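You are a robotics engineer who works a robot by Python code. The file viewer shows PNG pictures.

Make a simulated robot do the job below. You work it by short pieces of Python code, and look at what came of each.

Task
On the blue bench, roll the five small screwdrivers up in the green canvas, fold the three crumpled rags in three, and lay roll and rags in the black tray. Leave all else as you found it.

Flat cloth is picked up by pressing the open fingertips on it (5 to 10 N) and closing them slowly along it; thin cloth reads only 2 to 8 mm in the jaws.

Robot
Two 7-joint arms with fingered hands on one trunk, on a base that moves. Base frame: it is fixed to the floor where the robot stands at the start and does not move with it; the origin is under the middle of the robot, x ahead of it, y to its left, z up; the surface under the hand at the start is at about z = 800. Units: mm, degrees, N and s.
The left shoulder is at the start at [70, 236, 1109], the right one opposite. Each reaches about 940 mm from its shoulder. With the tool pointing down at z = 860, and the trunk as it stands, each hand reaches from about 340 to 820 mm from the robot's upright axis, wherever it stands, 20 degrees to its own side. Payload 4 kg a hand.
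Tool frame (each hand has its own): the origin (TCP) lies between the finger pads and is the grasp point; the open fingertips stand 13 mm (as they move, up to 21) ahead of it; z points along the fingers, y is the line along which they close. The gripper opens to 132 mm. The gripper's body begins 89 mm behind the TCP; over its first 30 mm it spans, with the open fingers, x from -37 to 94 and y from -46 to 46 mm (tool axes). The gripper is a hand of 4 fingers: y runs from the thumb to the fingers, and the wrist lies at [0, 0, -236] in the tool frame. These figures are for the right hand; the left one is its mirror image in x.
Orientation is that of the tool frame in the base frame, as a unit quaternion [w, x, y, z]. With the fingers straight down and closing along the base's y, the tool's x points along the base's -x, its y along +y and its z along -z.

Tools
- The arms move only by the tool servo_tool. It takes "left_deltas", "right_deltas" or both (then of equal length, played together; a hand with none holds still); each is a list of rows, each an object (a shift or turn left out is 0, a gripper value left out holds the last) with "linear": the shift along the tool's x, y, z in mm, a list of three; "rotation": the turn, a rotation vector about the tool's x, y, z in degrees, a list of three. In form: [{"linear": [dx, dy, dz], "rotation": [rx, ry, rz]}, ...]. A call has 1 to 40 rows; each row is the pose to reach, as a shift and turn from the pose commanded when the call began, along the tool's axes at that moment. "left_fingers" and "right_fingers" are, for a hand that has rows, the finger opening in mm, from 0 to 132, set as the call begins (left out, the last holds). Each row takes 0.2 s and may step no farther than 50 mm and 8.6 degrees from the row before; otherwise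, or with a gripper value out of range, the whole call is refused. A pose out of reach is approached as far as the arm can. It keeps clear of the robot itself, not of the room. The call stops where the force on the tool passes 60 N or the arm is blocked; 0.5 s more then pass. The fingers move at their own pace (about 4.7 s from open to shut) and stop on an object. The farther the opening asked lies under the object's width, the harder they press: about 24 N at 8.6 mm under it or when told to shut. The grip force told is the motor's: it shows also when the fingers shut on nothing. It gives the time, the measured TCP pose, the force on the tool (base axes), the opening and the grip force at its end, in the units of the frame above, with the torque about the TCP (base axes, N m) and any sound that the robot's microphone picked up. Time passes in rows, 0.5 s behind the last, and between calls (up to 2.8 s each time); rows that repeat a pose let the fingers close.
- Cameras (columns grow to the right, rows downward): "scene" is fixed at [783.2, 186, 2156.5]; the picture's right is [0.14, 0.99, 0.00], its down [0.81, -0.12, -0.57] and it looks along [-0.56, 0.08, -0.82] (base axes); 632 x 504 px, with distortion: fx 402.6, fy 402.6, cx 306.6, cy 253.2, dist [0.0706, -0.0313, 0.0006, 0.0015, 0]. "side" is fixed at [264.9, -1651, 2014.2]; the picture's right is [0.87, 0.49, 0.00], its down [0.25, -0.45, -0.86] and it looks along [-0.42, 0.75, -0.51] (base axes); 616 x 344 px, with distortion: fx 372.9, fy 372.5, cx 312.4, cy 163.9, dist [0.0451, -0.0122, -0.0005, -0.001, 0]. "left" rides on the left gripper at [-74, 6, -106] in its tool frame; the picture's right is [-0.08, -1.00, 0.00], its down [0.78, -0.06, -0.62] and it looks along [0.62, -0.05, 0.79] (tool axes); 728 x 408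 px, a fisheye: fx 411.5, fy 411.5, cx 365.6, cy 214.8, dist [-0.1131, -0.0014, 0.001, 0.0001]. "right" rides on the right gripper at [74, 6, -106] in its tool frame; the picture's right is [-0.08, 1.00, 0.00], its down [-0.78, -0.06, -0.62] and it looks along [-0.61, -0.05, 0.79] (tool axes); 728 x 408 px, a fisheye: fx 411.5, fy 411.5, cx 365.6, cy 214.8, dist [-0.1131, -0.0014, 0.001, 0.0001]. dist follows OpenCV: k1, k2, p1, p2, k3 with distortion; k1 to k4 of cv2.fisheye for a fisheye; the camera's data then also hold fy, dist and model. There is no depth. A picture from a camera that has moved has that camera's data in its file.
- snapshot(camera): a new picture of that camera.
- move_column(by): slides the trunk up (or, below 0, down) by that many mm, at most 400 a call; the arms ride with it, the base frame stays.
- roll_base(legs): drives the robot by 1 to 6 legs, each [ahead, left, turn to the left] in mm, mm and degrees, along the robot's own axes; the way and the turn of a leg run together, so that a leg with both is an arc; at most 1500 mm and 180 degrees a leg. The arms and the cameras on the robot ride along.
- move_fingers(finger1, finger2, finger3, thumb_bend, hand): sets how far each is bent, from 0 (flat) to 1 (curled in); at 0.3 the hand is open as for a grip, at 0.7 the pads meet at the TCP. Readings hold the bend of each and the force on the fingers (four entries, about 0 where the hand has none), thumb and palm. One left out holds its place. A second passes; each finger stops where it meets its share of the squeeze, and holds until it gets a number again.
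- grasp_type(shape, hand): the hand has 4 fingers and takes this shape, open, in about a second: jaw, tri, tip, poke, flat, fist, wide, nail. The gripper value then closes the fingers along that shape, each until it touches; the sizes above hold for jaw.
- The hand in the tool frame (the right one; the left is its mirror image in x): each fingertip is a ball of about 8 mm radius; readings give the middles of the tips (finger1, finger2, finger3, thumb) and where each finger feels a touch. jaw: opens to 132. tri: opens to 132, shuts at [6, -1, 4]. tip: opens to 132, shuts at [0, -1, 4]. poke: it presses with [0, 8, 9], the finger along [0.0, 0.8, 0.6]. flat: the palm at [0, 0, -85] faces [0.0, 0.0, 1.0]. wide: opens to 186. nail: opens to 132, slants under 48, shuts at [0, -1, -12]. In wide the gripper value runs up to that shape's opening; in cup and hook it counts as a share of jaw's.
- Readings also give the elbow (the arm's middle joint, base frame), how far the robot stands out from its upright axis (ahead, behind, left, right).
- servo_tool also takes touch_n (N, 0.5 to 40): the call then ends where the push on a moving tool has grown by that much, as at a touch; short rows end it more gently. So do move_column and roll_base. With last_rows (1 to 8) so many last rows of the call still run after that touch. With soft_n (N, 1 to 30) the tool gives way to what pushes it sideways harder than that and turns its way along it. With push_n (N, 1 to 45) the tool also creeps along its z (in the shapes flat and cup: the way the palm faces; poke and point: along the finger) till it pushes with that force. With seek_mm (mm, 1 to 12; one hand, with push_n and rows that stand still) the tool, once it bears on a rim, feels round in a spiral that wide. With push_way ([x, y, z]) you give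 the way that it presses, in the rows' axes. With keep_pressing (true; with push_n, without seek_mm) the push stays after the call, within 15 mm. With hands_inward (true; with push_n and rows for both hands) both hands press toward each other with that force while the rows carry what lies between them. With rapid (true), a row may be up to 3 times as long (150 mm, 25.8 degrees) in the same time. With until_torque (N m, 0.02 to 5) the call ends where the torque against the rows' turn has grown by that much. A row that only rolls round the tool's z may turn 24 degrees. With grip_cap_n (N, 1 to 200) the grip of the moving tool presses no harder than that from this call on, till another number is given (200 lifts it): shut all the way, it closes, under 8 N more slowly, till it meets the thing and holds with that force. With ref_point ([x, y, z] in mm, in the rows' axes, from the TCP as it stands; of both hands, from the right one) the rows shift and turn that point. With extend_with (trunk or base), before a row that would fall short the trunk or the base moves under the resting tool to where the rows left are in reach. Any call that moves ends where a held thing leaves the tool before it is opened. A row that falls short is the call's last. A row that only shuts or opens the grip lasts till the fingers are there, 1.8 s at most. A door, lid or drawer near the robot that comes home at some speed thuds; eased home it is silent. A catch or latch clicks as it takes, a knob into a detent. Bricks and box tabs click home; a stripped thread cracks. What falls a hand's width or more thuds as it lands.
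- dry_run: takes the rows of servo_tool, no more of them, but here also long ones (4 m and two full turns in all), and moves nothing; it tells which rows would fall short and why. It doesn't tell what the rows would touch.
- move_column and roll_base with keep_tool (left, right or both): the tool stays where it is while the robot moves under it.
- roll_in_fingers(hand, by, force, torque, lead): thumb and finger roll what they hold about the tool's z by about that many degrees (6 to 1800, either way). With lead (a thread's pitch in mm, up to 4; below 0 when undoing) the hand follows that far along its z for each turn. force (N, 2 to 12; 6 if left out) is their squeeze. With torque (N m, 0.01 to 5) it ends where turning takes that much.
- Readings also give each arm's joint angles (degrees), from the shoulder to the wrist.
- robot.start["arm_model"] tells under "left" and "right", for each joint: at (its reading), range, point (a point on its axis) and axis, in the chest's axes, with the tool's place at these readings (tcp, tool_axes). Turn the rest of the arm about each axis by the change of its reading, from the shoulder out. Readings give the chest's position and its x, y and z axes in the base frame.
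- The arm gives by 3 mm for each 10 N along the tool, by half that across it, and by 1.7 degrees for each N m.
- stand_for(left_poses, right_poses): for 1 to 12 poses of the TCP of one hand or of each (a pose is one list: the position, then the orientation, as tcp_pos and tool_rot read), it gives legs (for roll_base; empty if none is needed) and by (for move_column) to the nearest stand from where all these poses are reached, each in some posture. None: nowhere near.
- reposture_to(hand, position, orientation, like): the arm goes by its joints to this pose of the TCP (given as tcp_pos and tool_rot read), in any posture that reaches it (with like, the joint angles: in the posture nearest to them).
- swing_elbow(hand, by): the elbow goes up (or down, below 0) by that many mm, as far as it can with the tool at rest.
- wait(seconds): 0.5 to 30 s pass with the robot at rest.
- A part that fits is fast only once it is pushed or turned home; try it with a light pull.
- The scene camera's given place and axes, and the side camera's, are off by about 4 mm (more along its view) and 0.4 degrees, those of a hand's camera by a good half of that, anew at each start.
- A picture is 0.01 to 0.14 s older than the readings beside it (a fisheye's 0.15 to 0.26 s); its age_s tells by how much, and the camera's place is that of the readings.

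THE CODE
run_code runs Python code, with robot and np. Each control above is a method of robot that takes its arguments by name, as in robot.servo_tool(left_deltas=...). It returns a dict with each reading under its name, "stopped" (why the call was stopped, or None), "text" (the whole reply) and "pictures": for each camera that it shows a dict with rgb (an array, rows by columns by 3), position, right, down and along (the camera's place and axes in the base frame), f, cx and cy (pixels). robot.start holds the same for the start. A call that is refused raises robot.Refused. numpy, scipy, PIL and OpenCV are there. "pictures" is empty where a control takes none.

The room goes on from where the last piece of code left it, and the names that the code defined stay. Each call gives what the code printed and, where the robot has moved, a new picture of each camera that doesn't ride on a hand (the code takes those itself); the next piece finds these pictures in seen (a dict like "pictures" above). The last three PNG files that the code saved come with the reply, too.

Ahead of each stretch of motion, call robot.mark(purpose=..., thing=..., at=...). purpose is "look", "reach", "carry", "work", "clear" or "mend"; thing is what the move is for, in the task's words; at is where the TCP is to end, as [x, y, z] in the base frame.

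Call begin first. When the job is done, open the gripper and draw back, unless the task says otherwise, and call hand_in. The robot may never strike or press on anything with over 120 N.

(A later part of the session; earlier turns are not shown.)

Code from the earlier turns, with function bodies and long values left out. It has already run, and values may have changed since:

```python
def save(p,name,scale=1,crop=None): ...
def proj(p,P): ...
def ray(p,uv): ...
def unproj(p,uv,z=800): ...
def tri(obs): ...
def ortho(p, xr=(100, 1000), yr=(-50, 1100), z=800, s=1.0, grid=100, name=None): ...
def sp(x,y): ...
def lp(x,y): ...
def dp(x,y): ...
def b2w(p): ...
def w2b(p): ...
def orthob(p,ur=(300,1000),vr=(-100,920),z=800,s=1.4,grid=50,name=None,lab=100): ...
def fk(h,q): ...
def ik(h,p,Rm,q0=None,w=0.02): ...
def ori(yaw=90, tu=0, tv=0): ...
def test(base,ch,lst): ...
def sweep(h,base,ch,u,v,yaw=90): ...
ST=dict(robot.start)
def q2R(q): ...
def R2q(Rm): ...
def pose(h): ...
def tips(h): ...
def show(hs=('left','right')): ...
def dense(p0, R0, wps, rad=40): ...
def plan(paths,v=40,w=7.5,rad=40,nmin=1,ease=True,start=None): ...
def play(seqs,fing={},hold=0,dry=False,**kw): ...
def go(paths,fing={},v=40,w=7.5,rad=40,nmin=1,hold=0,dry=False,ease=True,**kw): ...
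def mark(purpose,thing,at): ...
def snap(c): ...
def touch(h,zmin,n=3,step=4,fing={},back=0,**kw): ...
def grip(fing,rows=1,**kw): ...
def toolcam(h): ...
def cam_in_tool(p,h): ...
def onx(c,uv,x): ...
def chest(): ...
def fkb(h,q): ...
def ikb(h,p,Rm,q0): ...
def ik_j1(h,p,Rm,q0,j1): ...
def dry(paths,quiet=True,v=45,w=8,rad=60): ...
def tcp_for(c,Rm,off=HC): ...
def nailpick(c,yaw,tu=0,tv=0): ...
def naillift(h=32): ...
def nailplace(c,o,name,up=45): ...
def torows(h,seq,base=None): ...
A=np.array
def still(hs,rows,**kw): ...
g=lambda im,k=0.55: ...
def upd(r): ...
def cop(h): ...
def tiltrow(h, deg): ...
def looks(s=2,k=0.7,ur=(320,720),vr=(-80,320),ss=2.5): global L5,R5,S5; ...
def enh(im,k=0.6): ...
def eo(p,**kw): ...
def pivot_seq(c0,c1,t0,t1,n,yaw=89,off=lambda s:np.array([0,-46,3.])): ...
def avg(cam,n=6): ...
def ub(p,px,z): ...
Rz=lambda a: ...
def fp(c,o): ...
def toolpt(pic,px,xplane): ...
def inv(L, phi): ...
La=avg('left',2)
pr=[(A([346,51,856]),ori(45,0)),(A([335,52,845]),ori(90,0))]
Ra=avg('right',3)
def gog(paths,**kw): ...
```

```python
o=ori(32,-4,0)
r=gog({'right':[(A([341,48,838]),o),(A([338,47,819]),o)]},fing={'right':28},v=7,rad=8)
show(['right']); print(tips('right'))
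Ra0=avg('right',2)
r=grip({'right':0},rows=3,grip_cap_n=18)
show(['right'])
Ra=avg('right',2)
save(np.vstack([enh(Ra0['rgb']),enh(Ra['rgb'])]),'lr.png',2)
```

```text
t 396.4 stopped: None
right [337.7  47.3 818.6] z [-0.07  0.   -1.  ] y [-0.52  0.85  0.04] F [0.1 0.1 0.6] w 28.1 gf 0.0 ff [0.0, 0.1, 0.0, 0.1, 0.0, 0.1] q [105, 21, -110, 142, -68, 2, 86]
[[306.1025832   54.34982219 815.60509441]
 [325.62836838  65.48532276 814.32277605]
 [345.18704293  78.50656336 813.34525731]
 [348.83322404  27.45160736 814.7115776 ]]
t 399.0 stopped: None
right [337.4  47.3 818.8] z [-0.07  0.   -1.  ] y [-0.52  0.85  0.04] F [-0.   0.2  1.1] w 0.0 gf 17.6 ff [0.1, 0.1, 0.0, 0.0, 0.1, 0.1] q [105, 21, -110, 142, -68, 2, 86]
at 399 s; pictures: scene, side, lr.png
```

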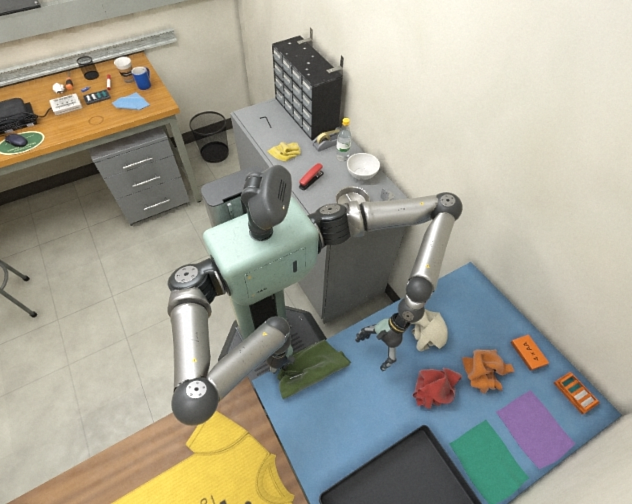

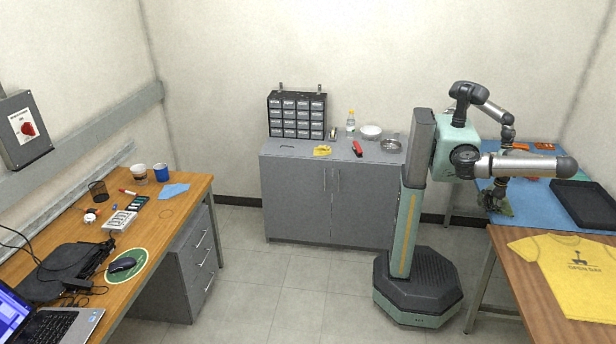

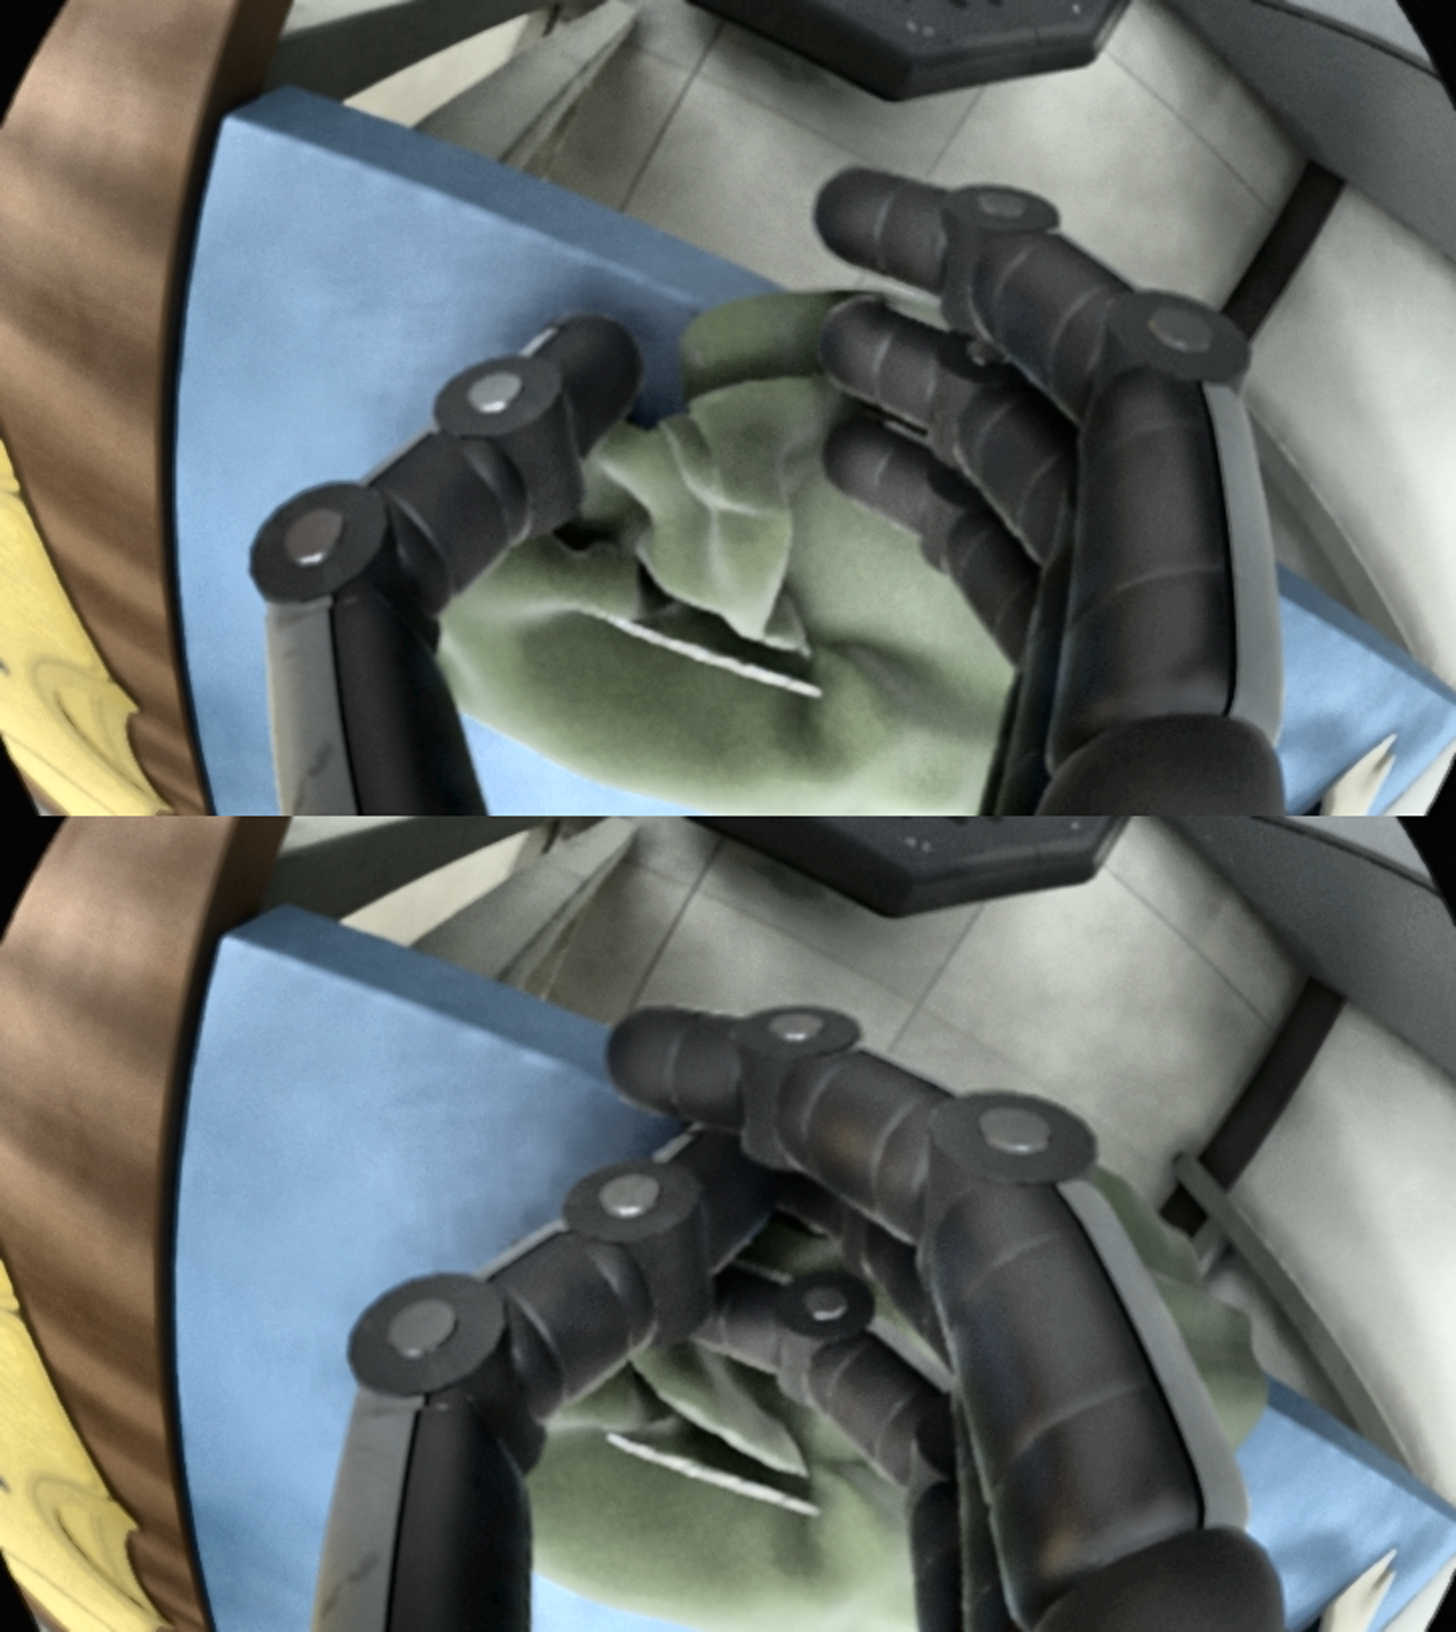

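```python
mark('mend','green canvas',[318,32,838])
r=gog({'right':[(A([334,44,832]),ori(36,-10,0)),(A([318,32,838]),ori(42,-20,0))]},fing={'right':0},v=6,w=4,rad=10)
show(['right'])
La=avg('left',2);Ra=avg('right',2);Sa=avg('scene',3);Da=avg('side',3)
save(np.vstack([enh(La['rgb']),enh(Ra['rgb'])]),'lr.png',2)
save(eo(Sa,ur=(280,480),vr=(-30,280),z=810,s=4,grid=20),'a.png')
save(enh(Da['rgb'][170:235,470:540]),'d.png',14)
```

```text
t 400.9 stopped: None
right [318.3  31.1 838.1] z [-0.34 -0.   -0.94] y [-0.63  0.74  0.23] F [0.4 0.6 0. ] w 0.0 gf 18.2 ff [0.1, 0.0, 0.0, 0.1, 0.0, 0.0] q [105, 28, -109, 136, -67, 20, 65]
at 402 s; pictures: scene, side, lr.png, a.png, d.png
```

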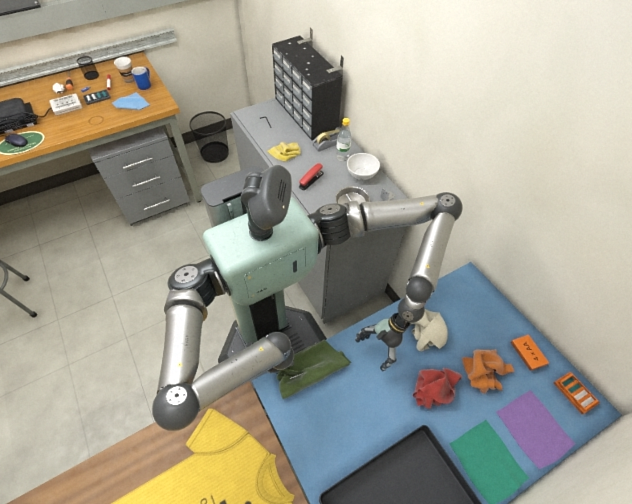

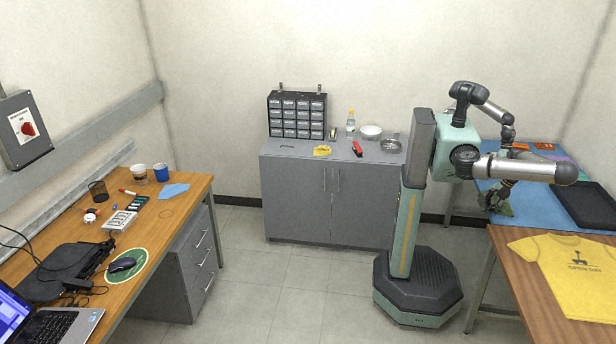

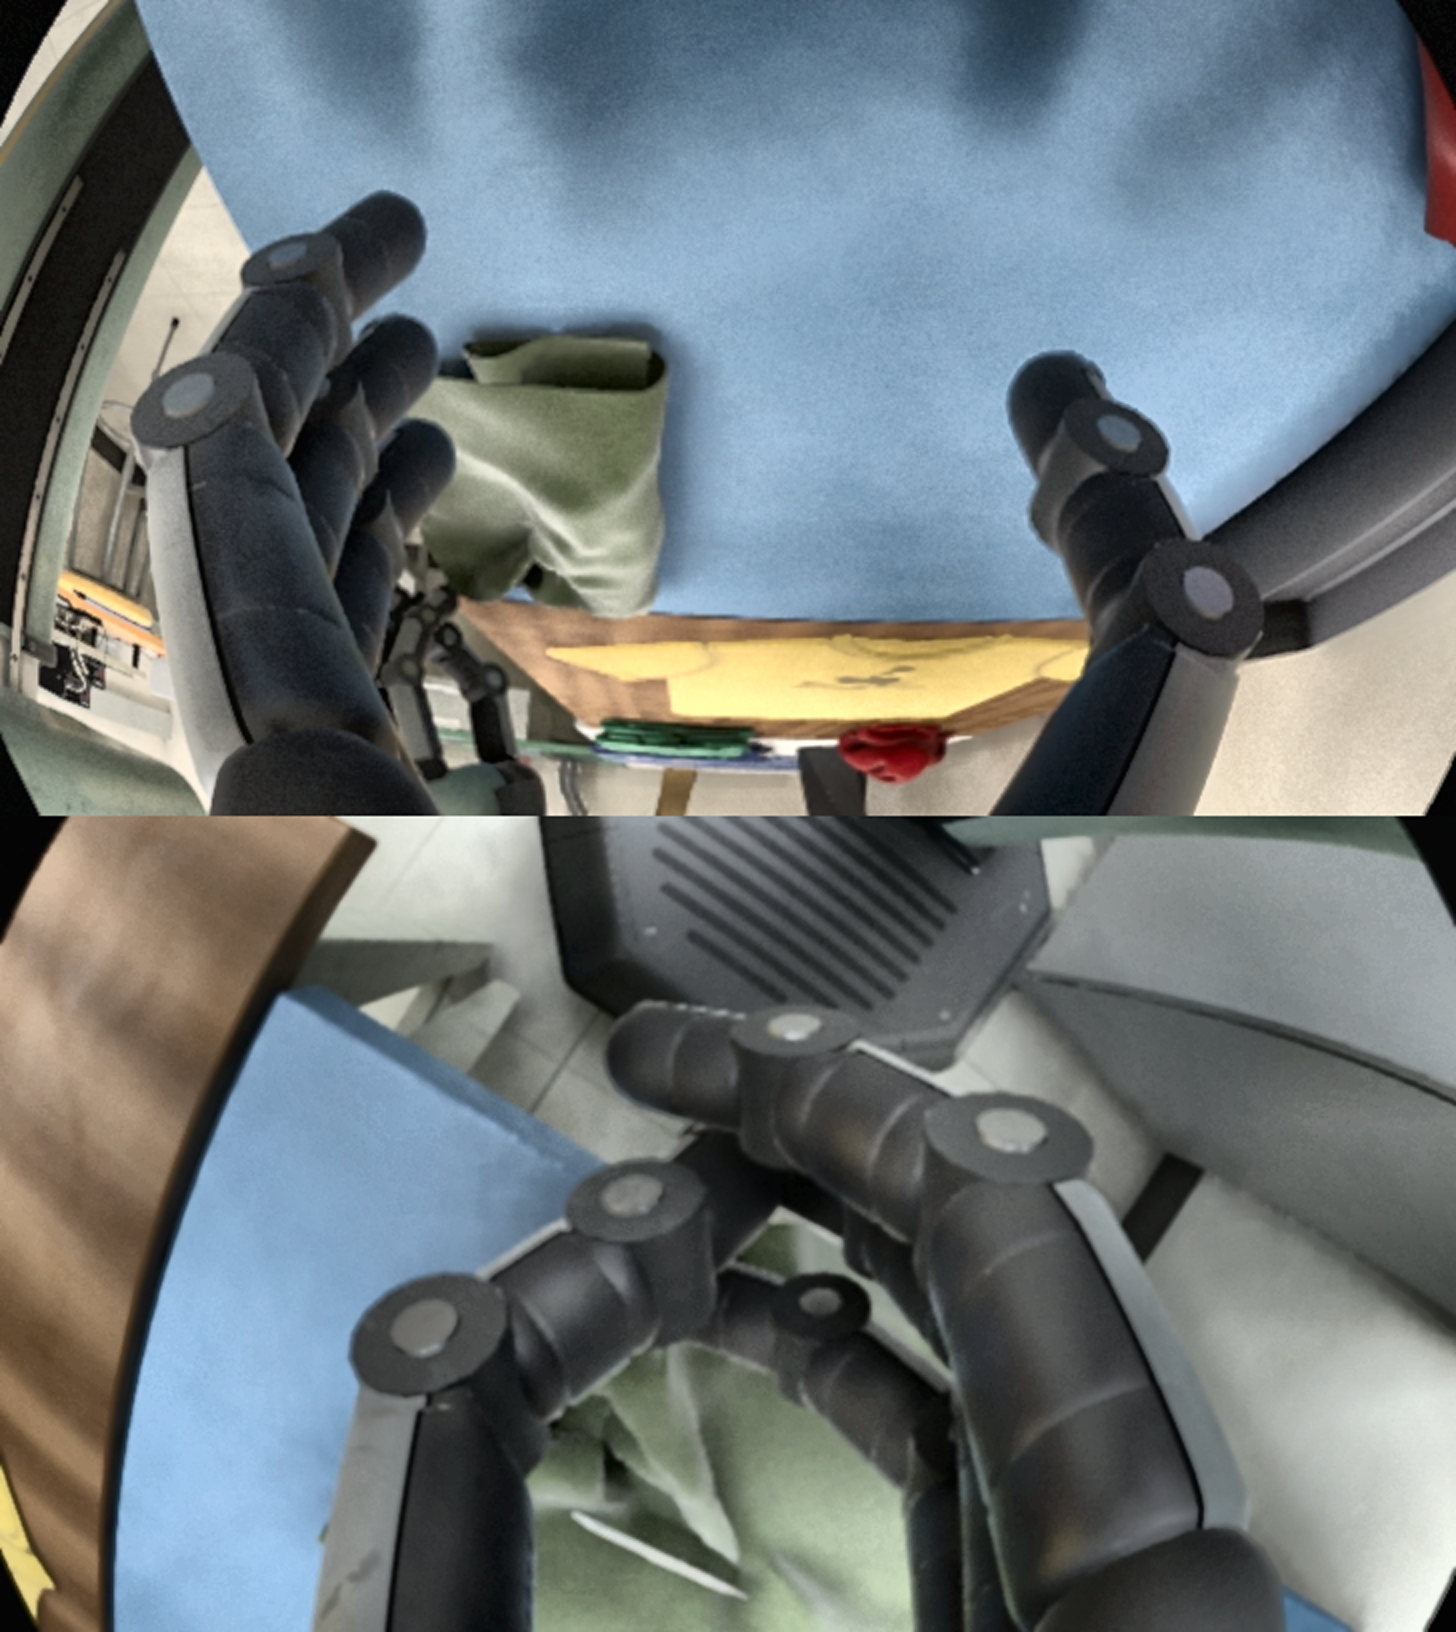

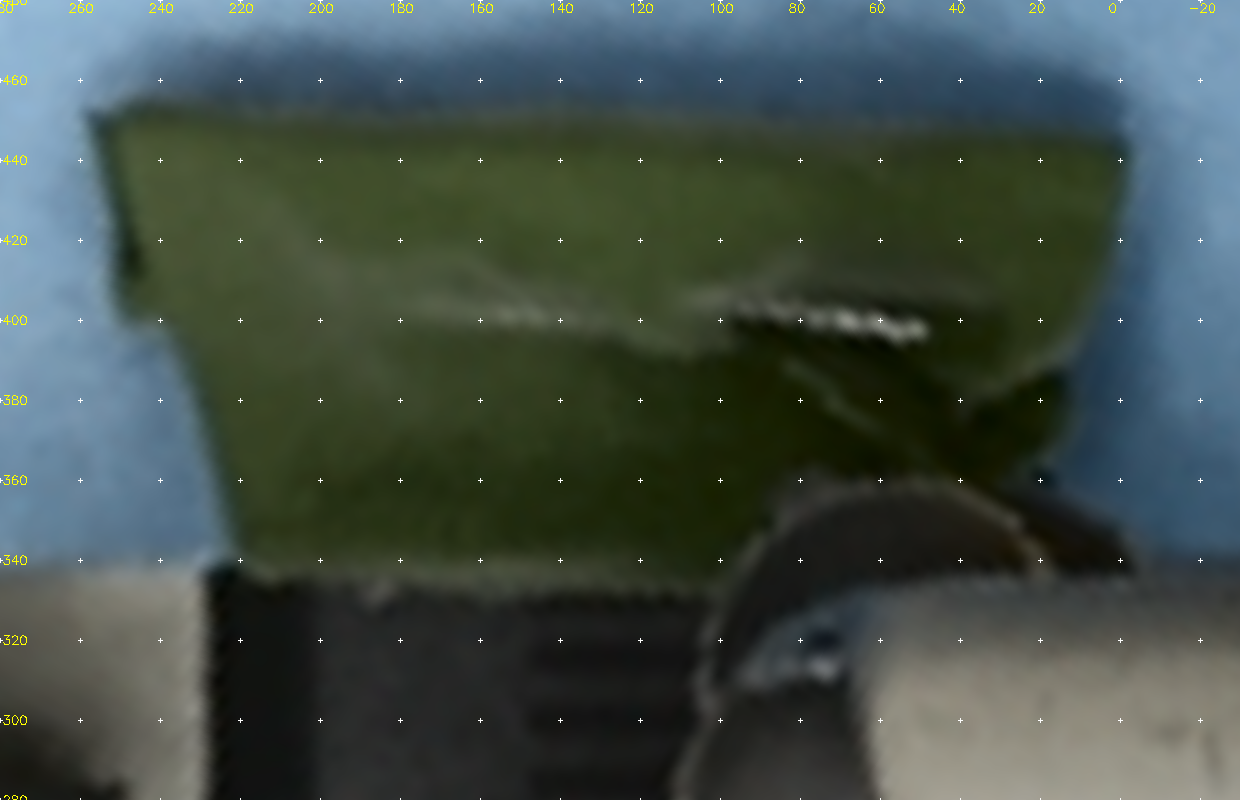

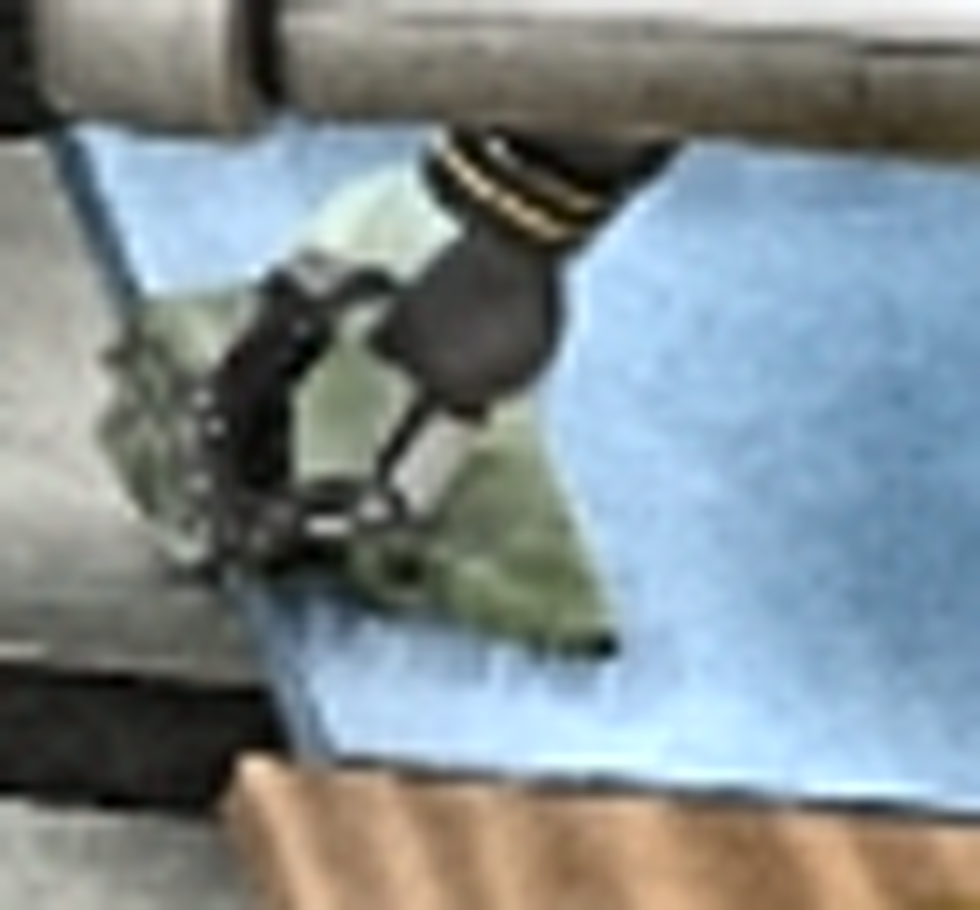

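```python
mark('reach','green canvas roll',[424,122,818])
r=gog({'right':[(A([365,70,868]),ori(65,-12)),(A([423,122,856]),ori(90,0))]},fing={'right':62},v=18,w=8,rad=30)
show(['right'])
La=avg('left',2);Ra=avg('right',3);Sa=avg('scene',3)
save(np.vstack([enh(La['rgb']),enh(Ra['rgb'])]),'lr.png',2)
save(eo(Ra,ur=(320,500),vr=(40,260),z=812,s=5,grid=20),'b.png')
save(eo(Sa,ur=(300,500),vr=(-30,280),z=810,s=4,grid=20),'a.png')
print(tips('right'))
```

```text
t 404.4 stopped: None
right [422.6 123.1 855.8] z [-0.  0. -1.] y [-1.   -0.01  0.  ] F [-0.1  0.1  0.2] w 61.6 gf 0.2 ff [0.1, 0.0, 0.1, 0.0, 0.0, 0.0] q [113, 11, -108, 124, -66, 11, 21]
[[383.22459197 100.01472029 850.81987318]
 [383.10471669 122.41362851 851.03091946]
 [383.9810116  145.71641444 851.54304716]
 [463.60044615 123.84302433 851.56417999]]
at 404 s; pictures: scene, side, lr.png, b.png, a.png
```

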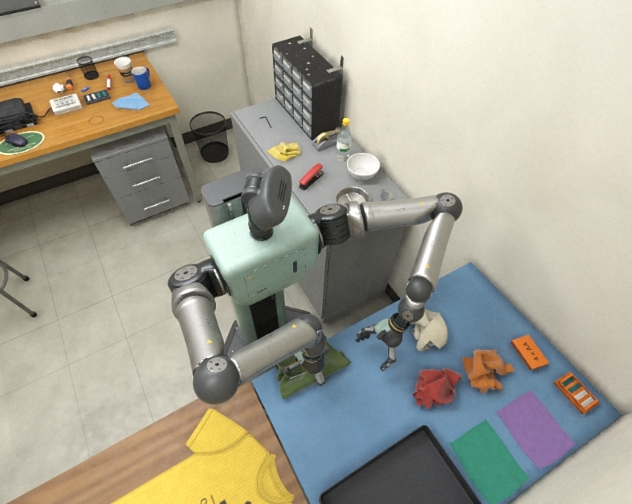

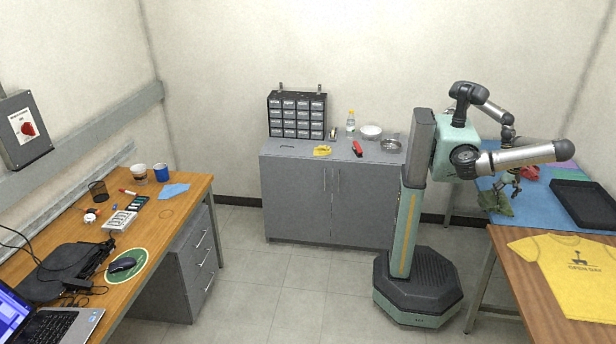

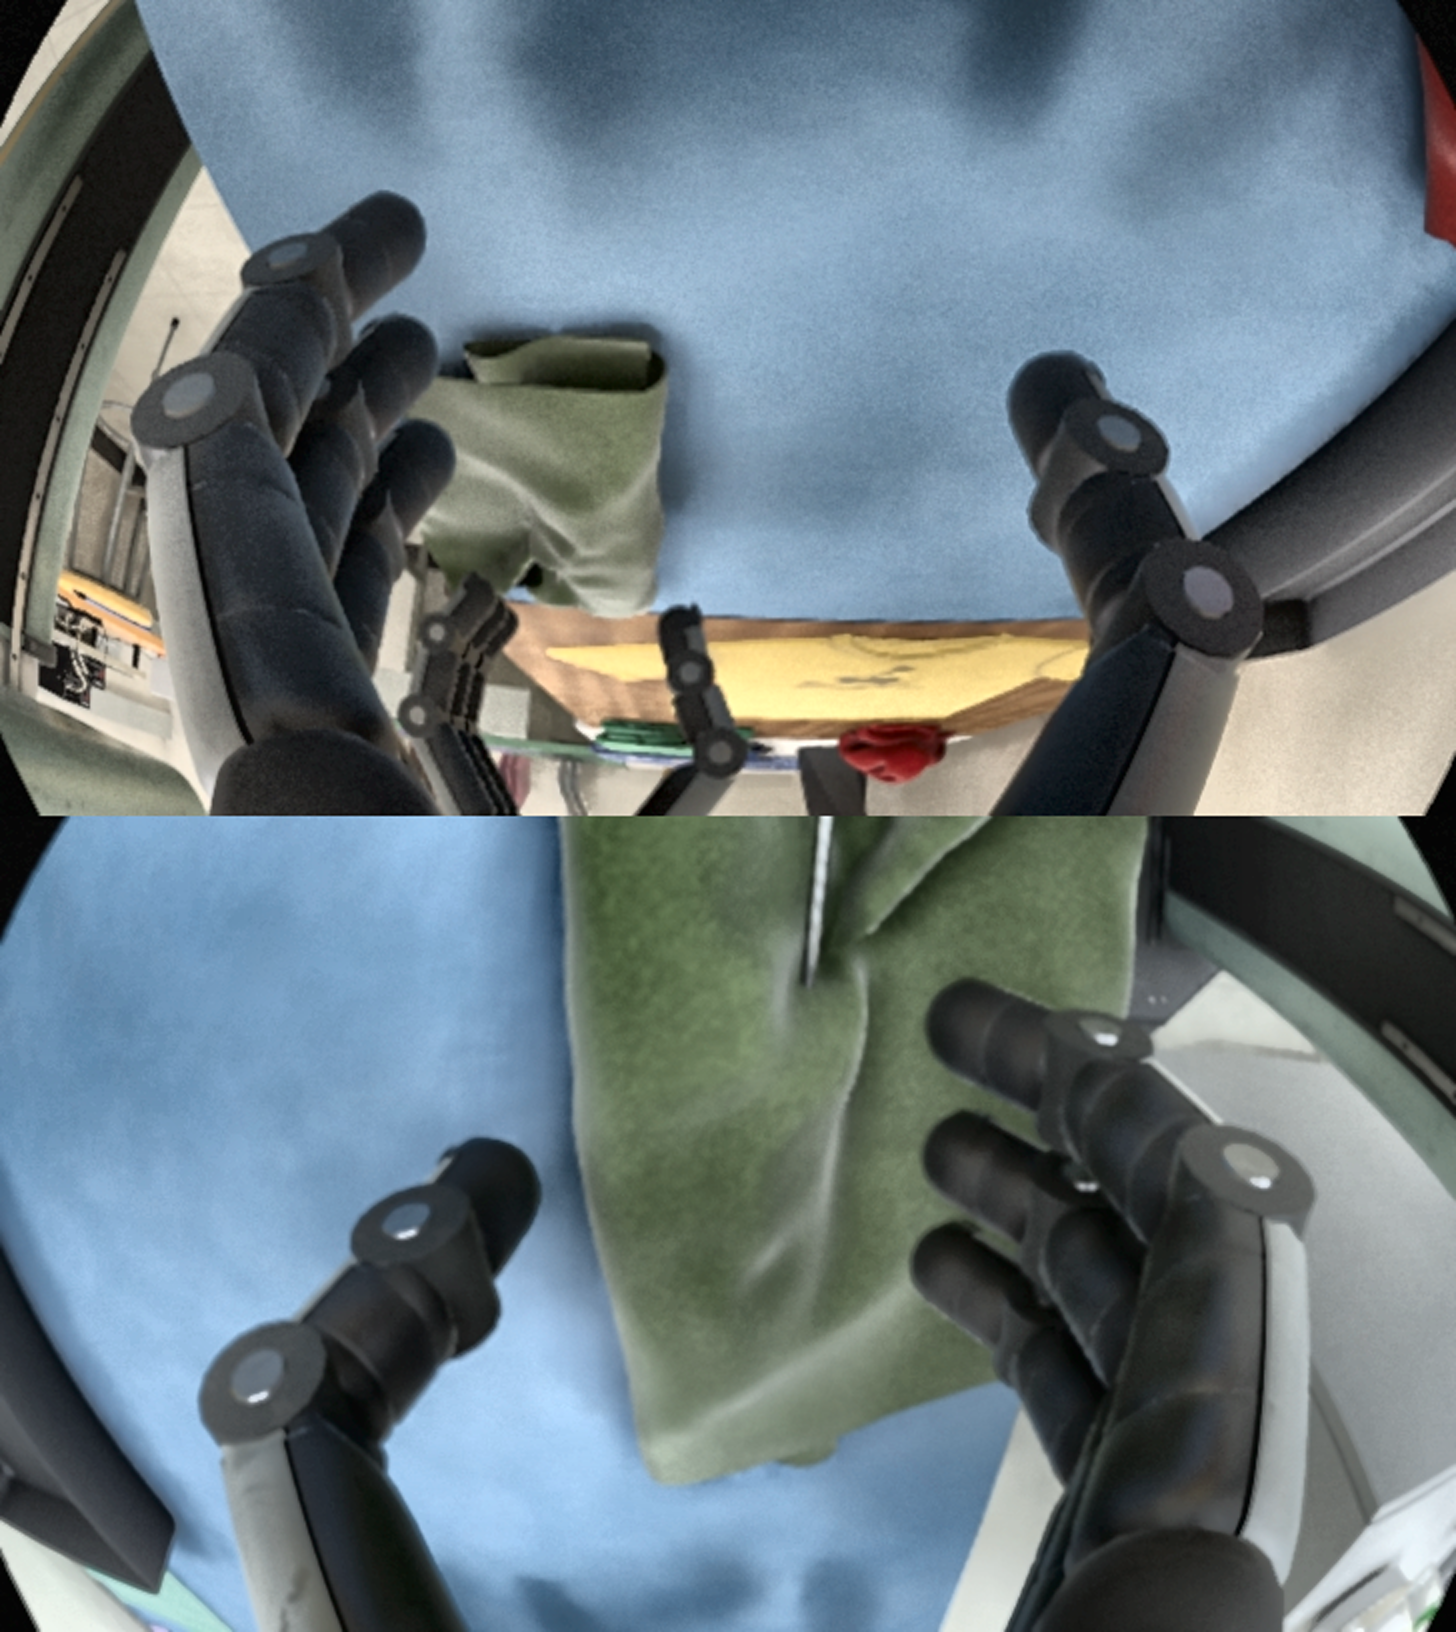

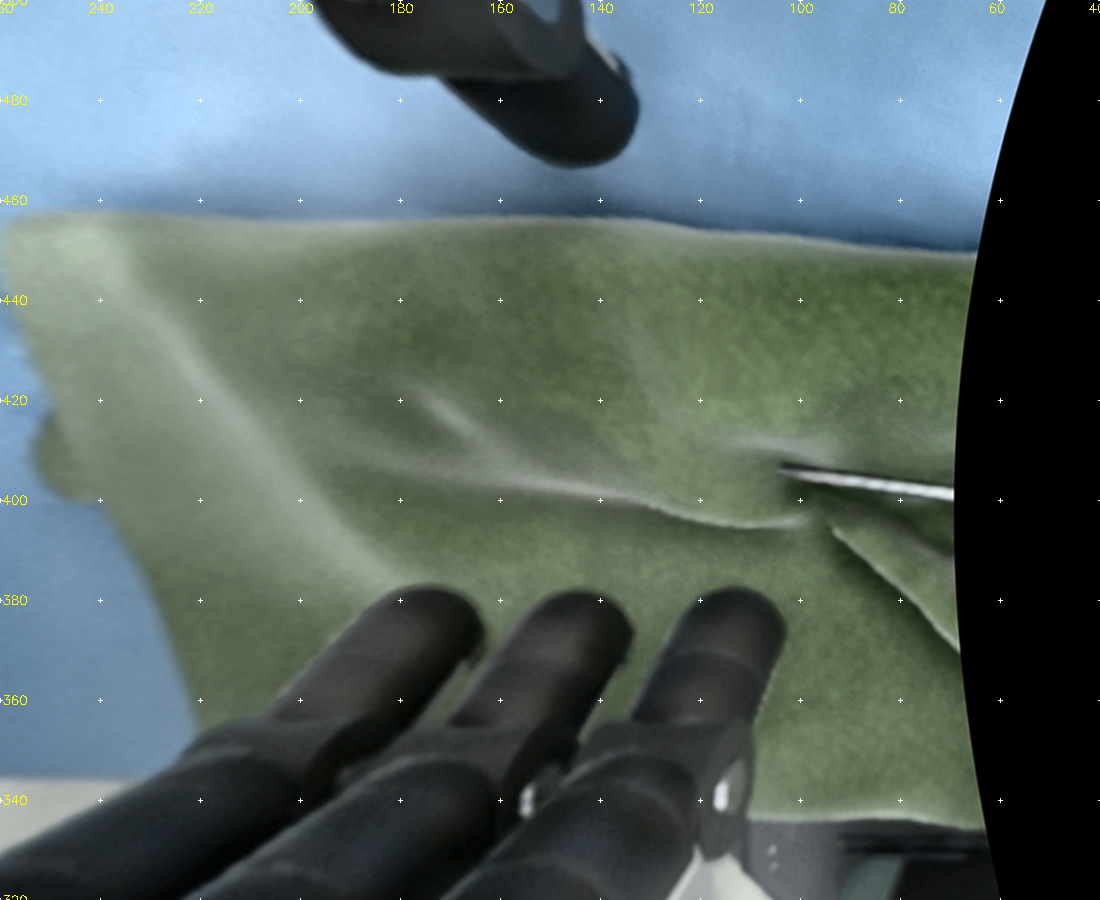

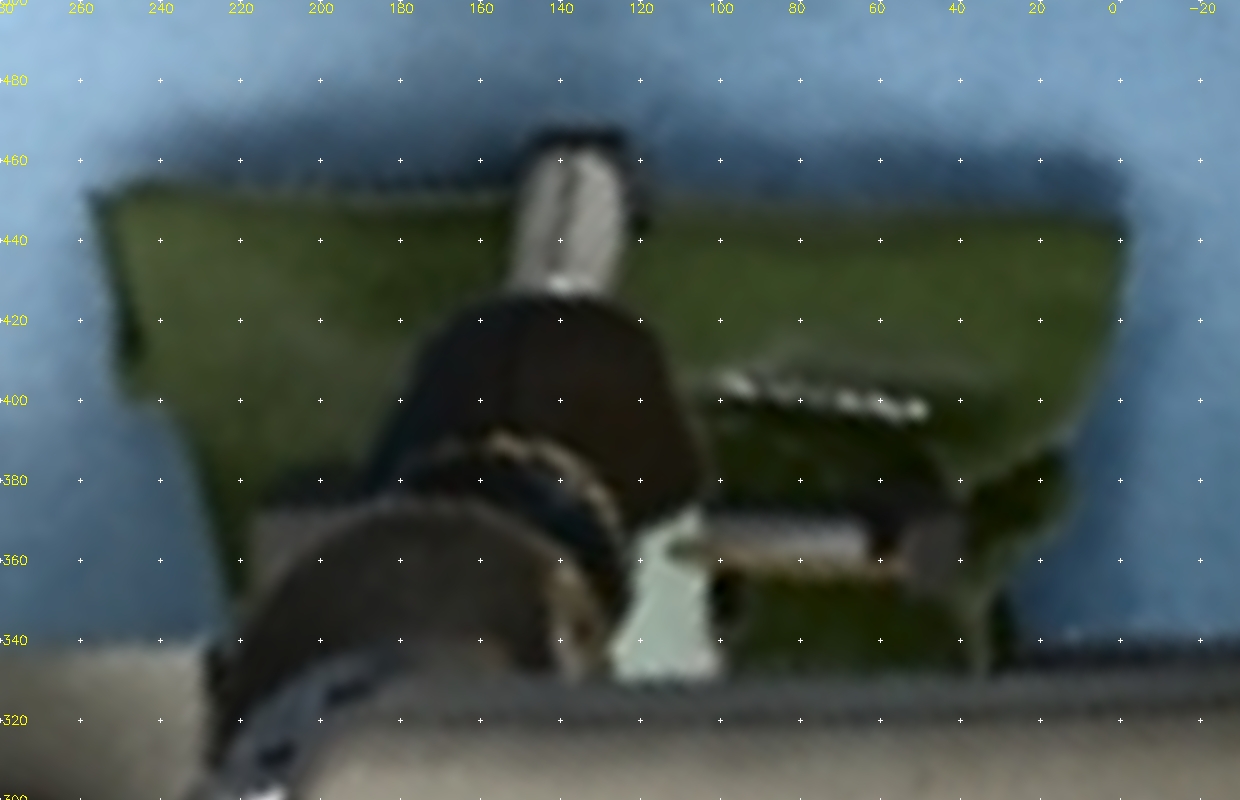

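```python
o=ori(90,-1)
r=gog({'right':[(A([425,125,840]),o),(A([425,125,819]),o)]},fing={'right':66},v=8,rad=5)
r=still(['right'],3,push_n=4.5)
show(['right']); print(cop('right')); print(tips('right'))
r=grip({'right':30},rows=4,push_n=4,grip_cap_n=24)
show(['right']); print(cop('right')); print(tips('right'), ST['right_bend'], ST.get('right_touch'))
La=avg('left',2);Ra=avg('right',2)
save(np.vstack([enh(La['rgb']),enh(Ra['rgb'])]),'lr.png',2)
```

```text
t 407.1 stopped: None
right [425.2 124.7 817. ] z [-0.01 -0.   -1.  ] y [-1.    0.01  0.01] F [ 0.2 -1.1  4.2] w 65.4 gf 0.0 ff [0.0, 0.0, 0.0, 0.0, 4.0, 0.1] q [108, 10, -112, 121, -65, 6, 20]
(array([ 0.2, -1.1,  4.2]), array([-0.021, -0.11 , -0.05 ]), array([26., -5.]))
[[385.63058163 101.67937022 812.97258714]
 [383.48728302 125.19558397 811.8004258 ]
 [385.07234106 148.68468966 812.57470273]
 [466.89570963 124.07911582 812.19775341]]
t 410.5 stopped: None
right [424.6 124.1 817.5] z [-0.02 -0.   -1.  ] y [-1.    0.    0.02] F [-0.9 -0.8  3.4] w 27.7 gf 0.8 ff [0.1, 0.1, 0.1, 0.0, 0.3, 0.0] q [108, 10, -112, 121, -65, 7, 20]
(array([-0.9, -0.8,  3.4]), array([-0.003,  0.13 ,  0.03 ]), array([-38.,  -1.]))
[[406.87584146 101.28984435 812.21414663]
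 [403.3540222  123.80133289 812.94193279]
 [406.82047278 146.99097042 812.75637419]
 [449.89197336 124.46637099 814.79310164]] [0.64, 0.62, 0.64, 0.6] None
at 411 s; pictures: scene, side, lr.png
```

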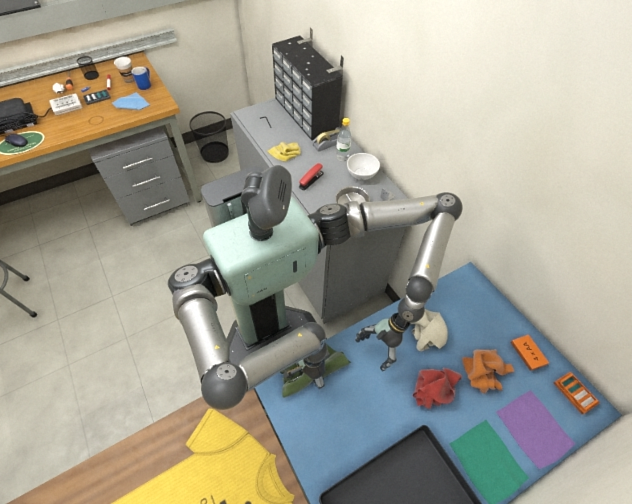

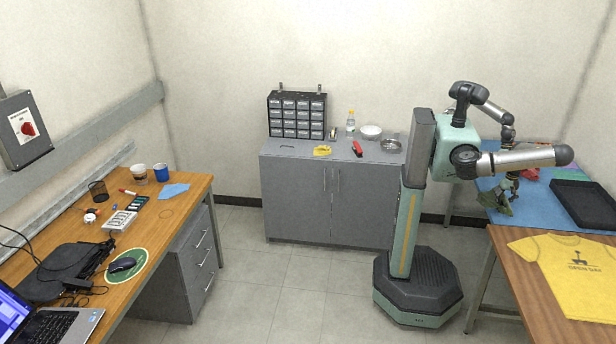

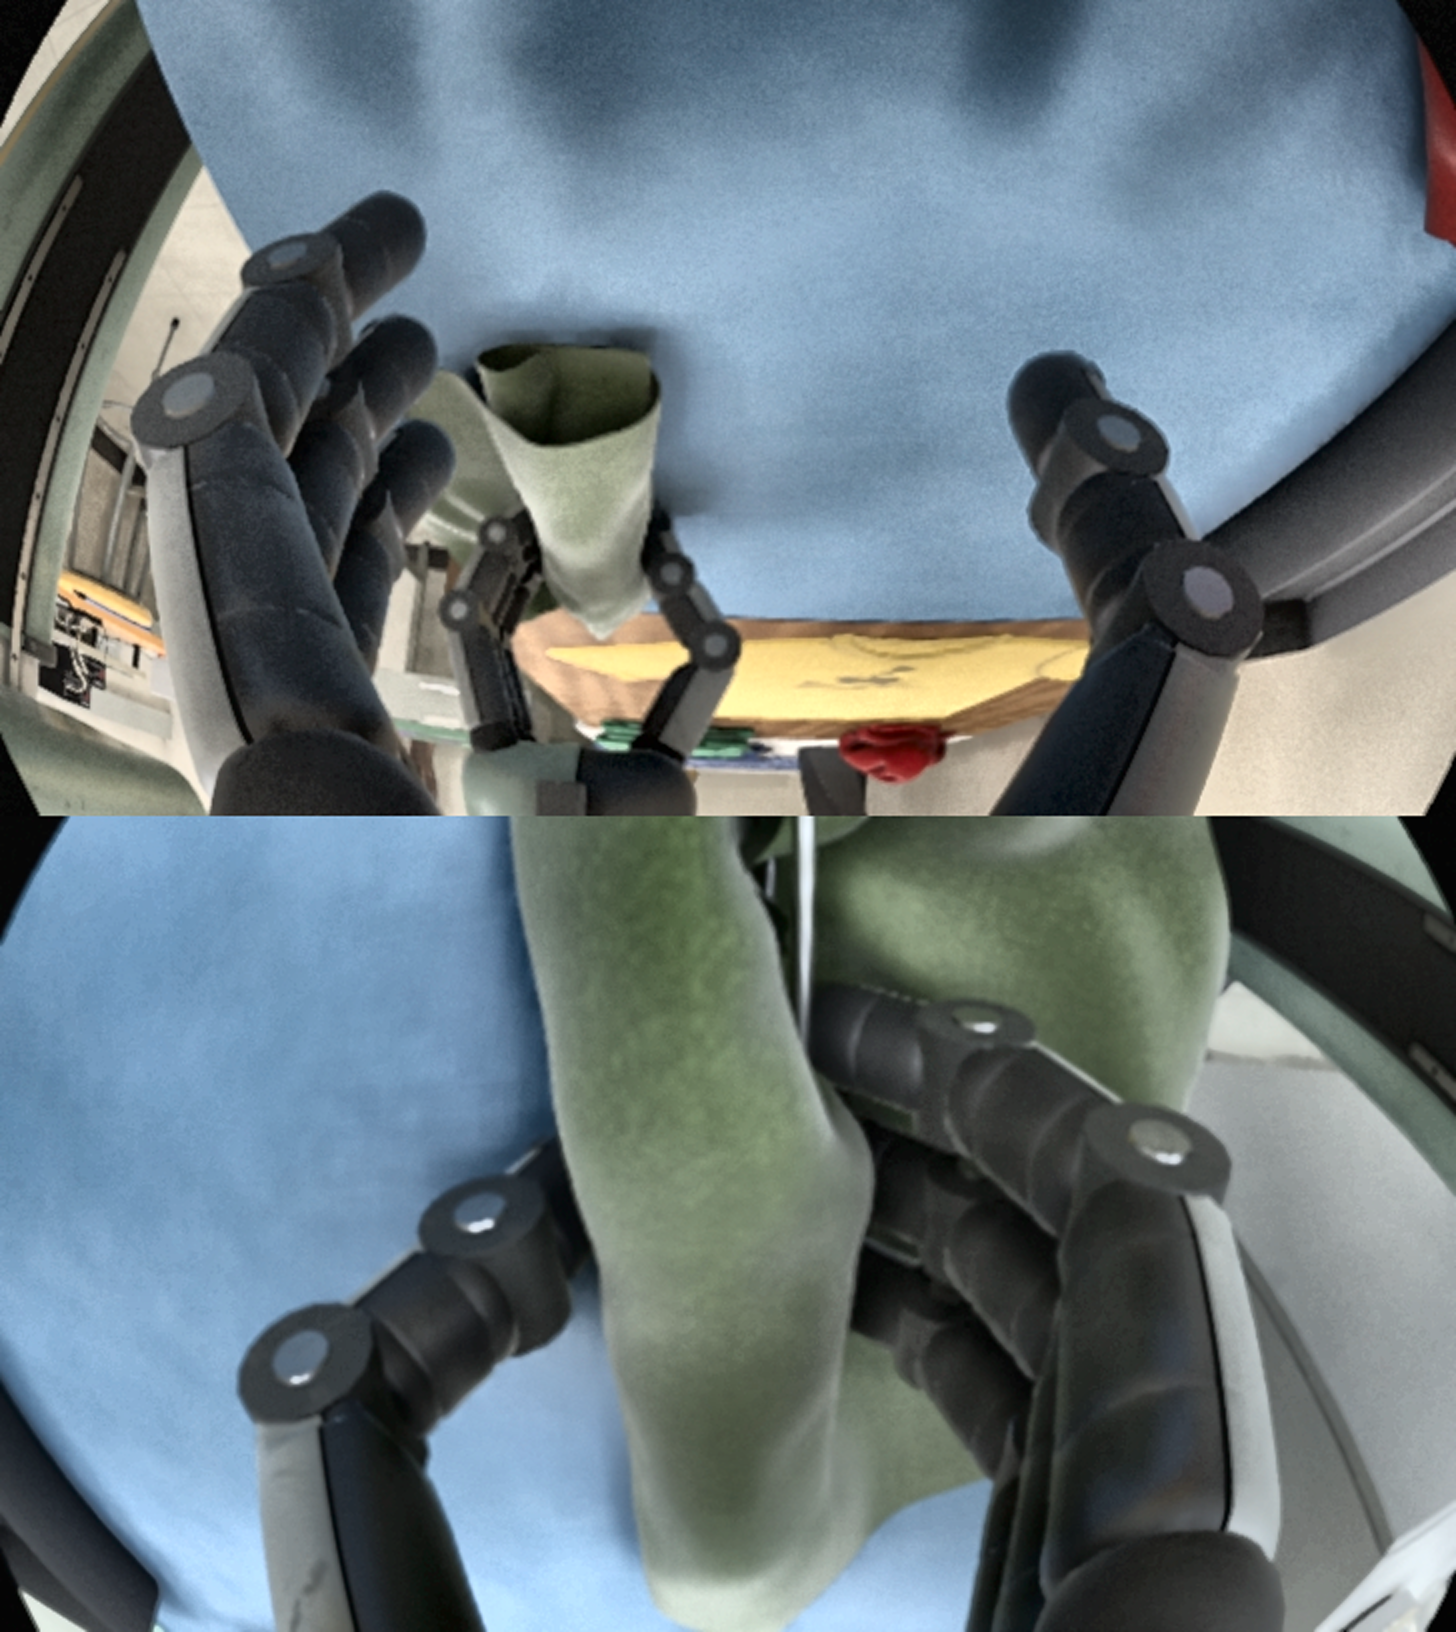

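```python
Ra=avg('right',5);Sa=avg('scene',5);Da=avg('side',5)
save(enh(Ra['rgb'][0:170,300:520]),'r.png',7)
save(eo(Sa,ur=(300,500),vr=(-30,280),z=815,s=4,grid=20),'a.png')
save(enh(Da['rgb'][170:235,470:540]),'d.png',14)
```

```text
at 415 s; pictures: r.png, a.png, d.png
```

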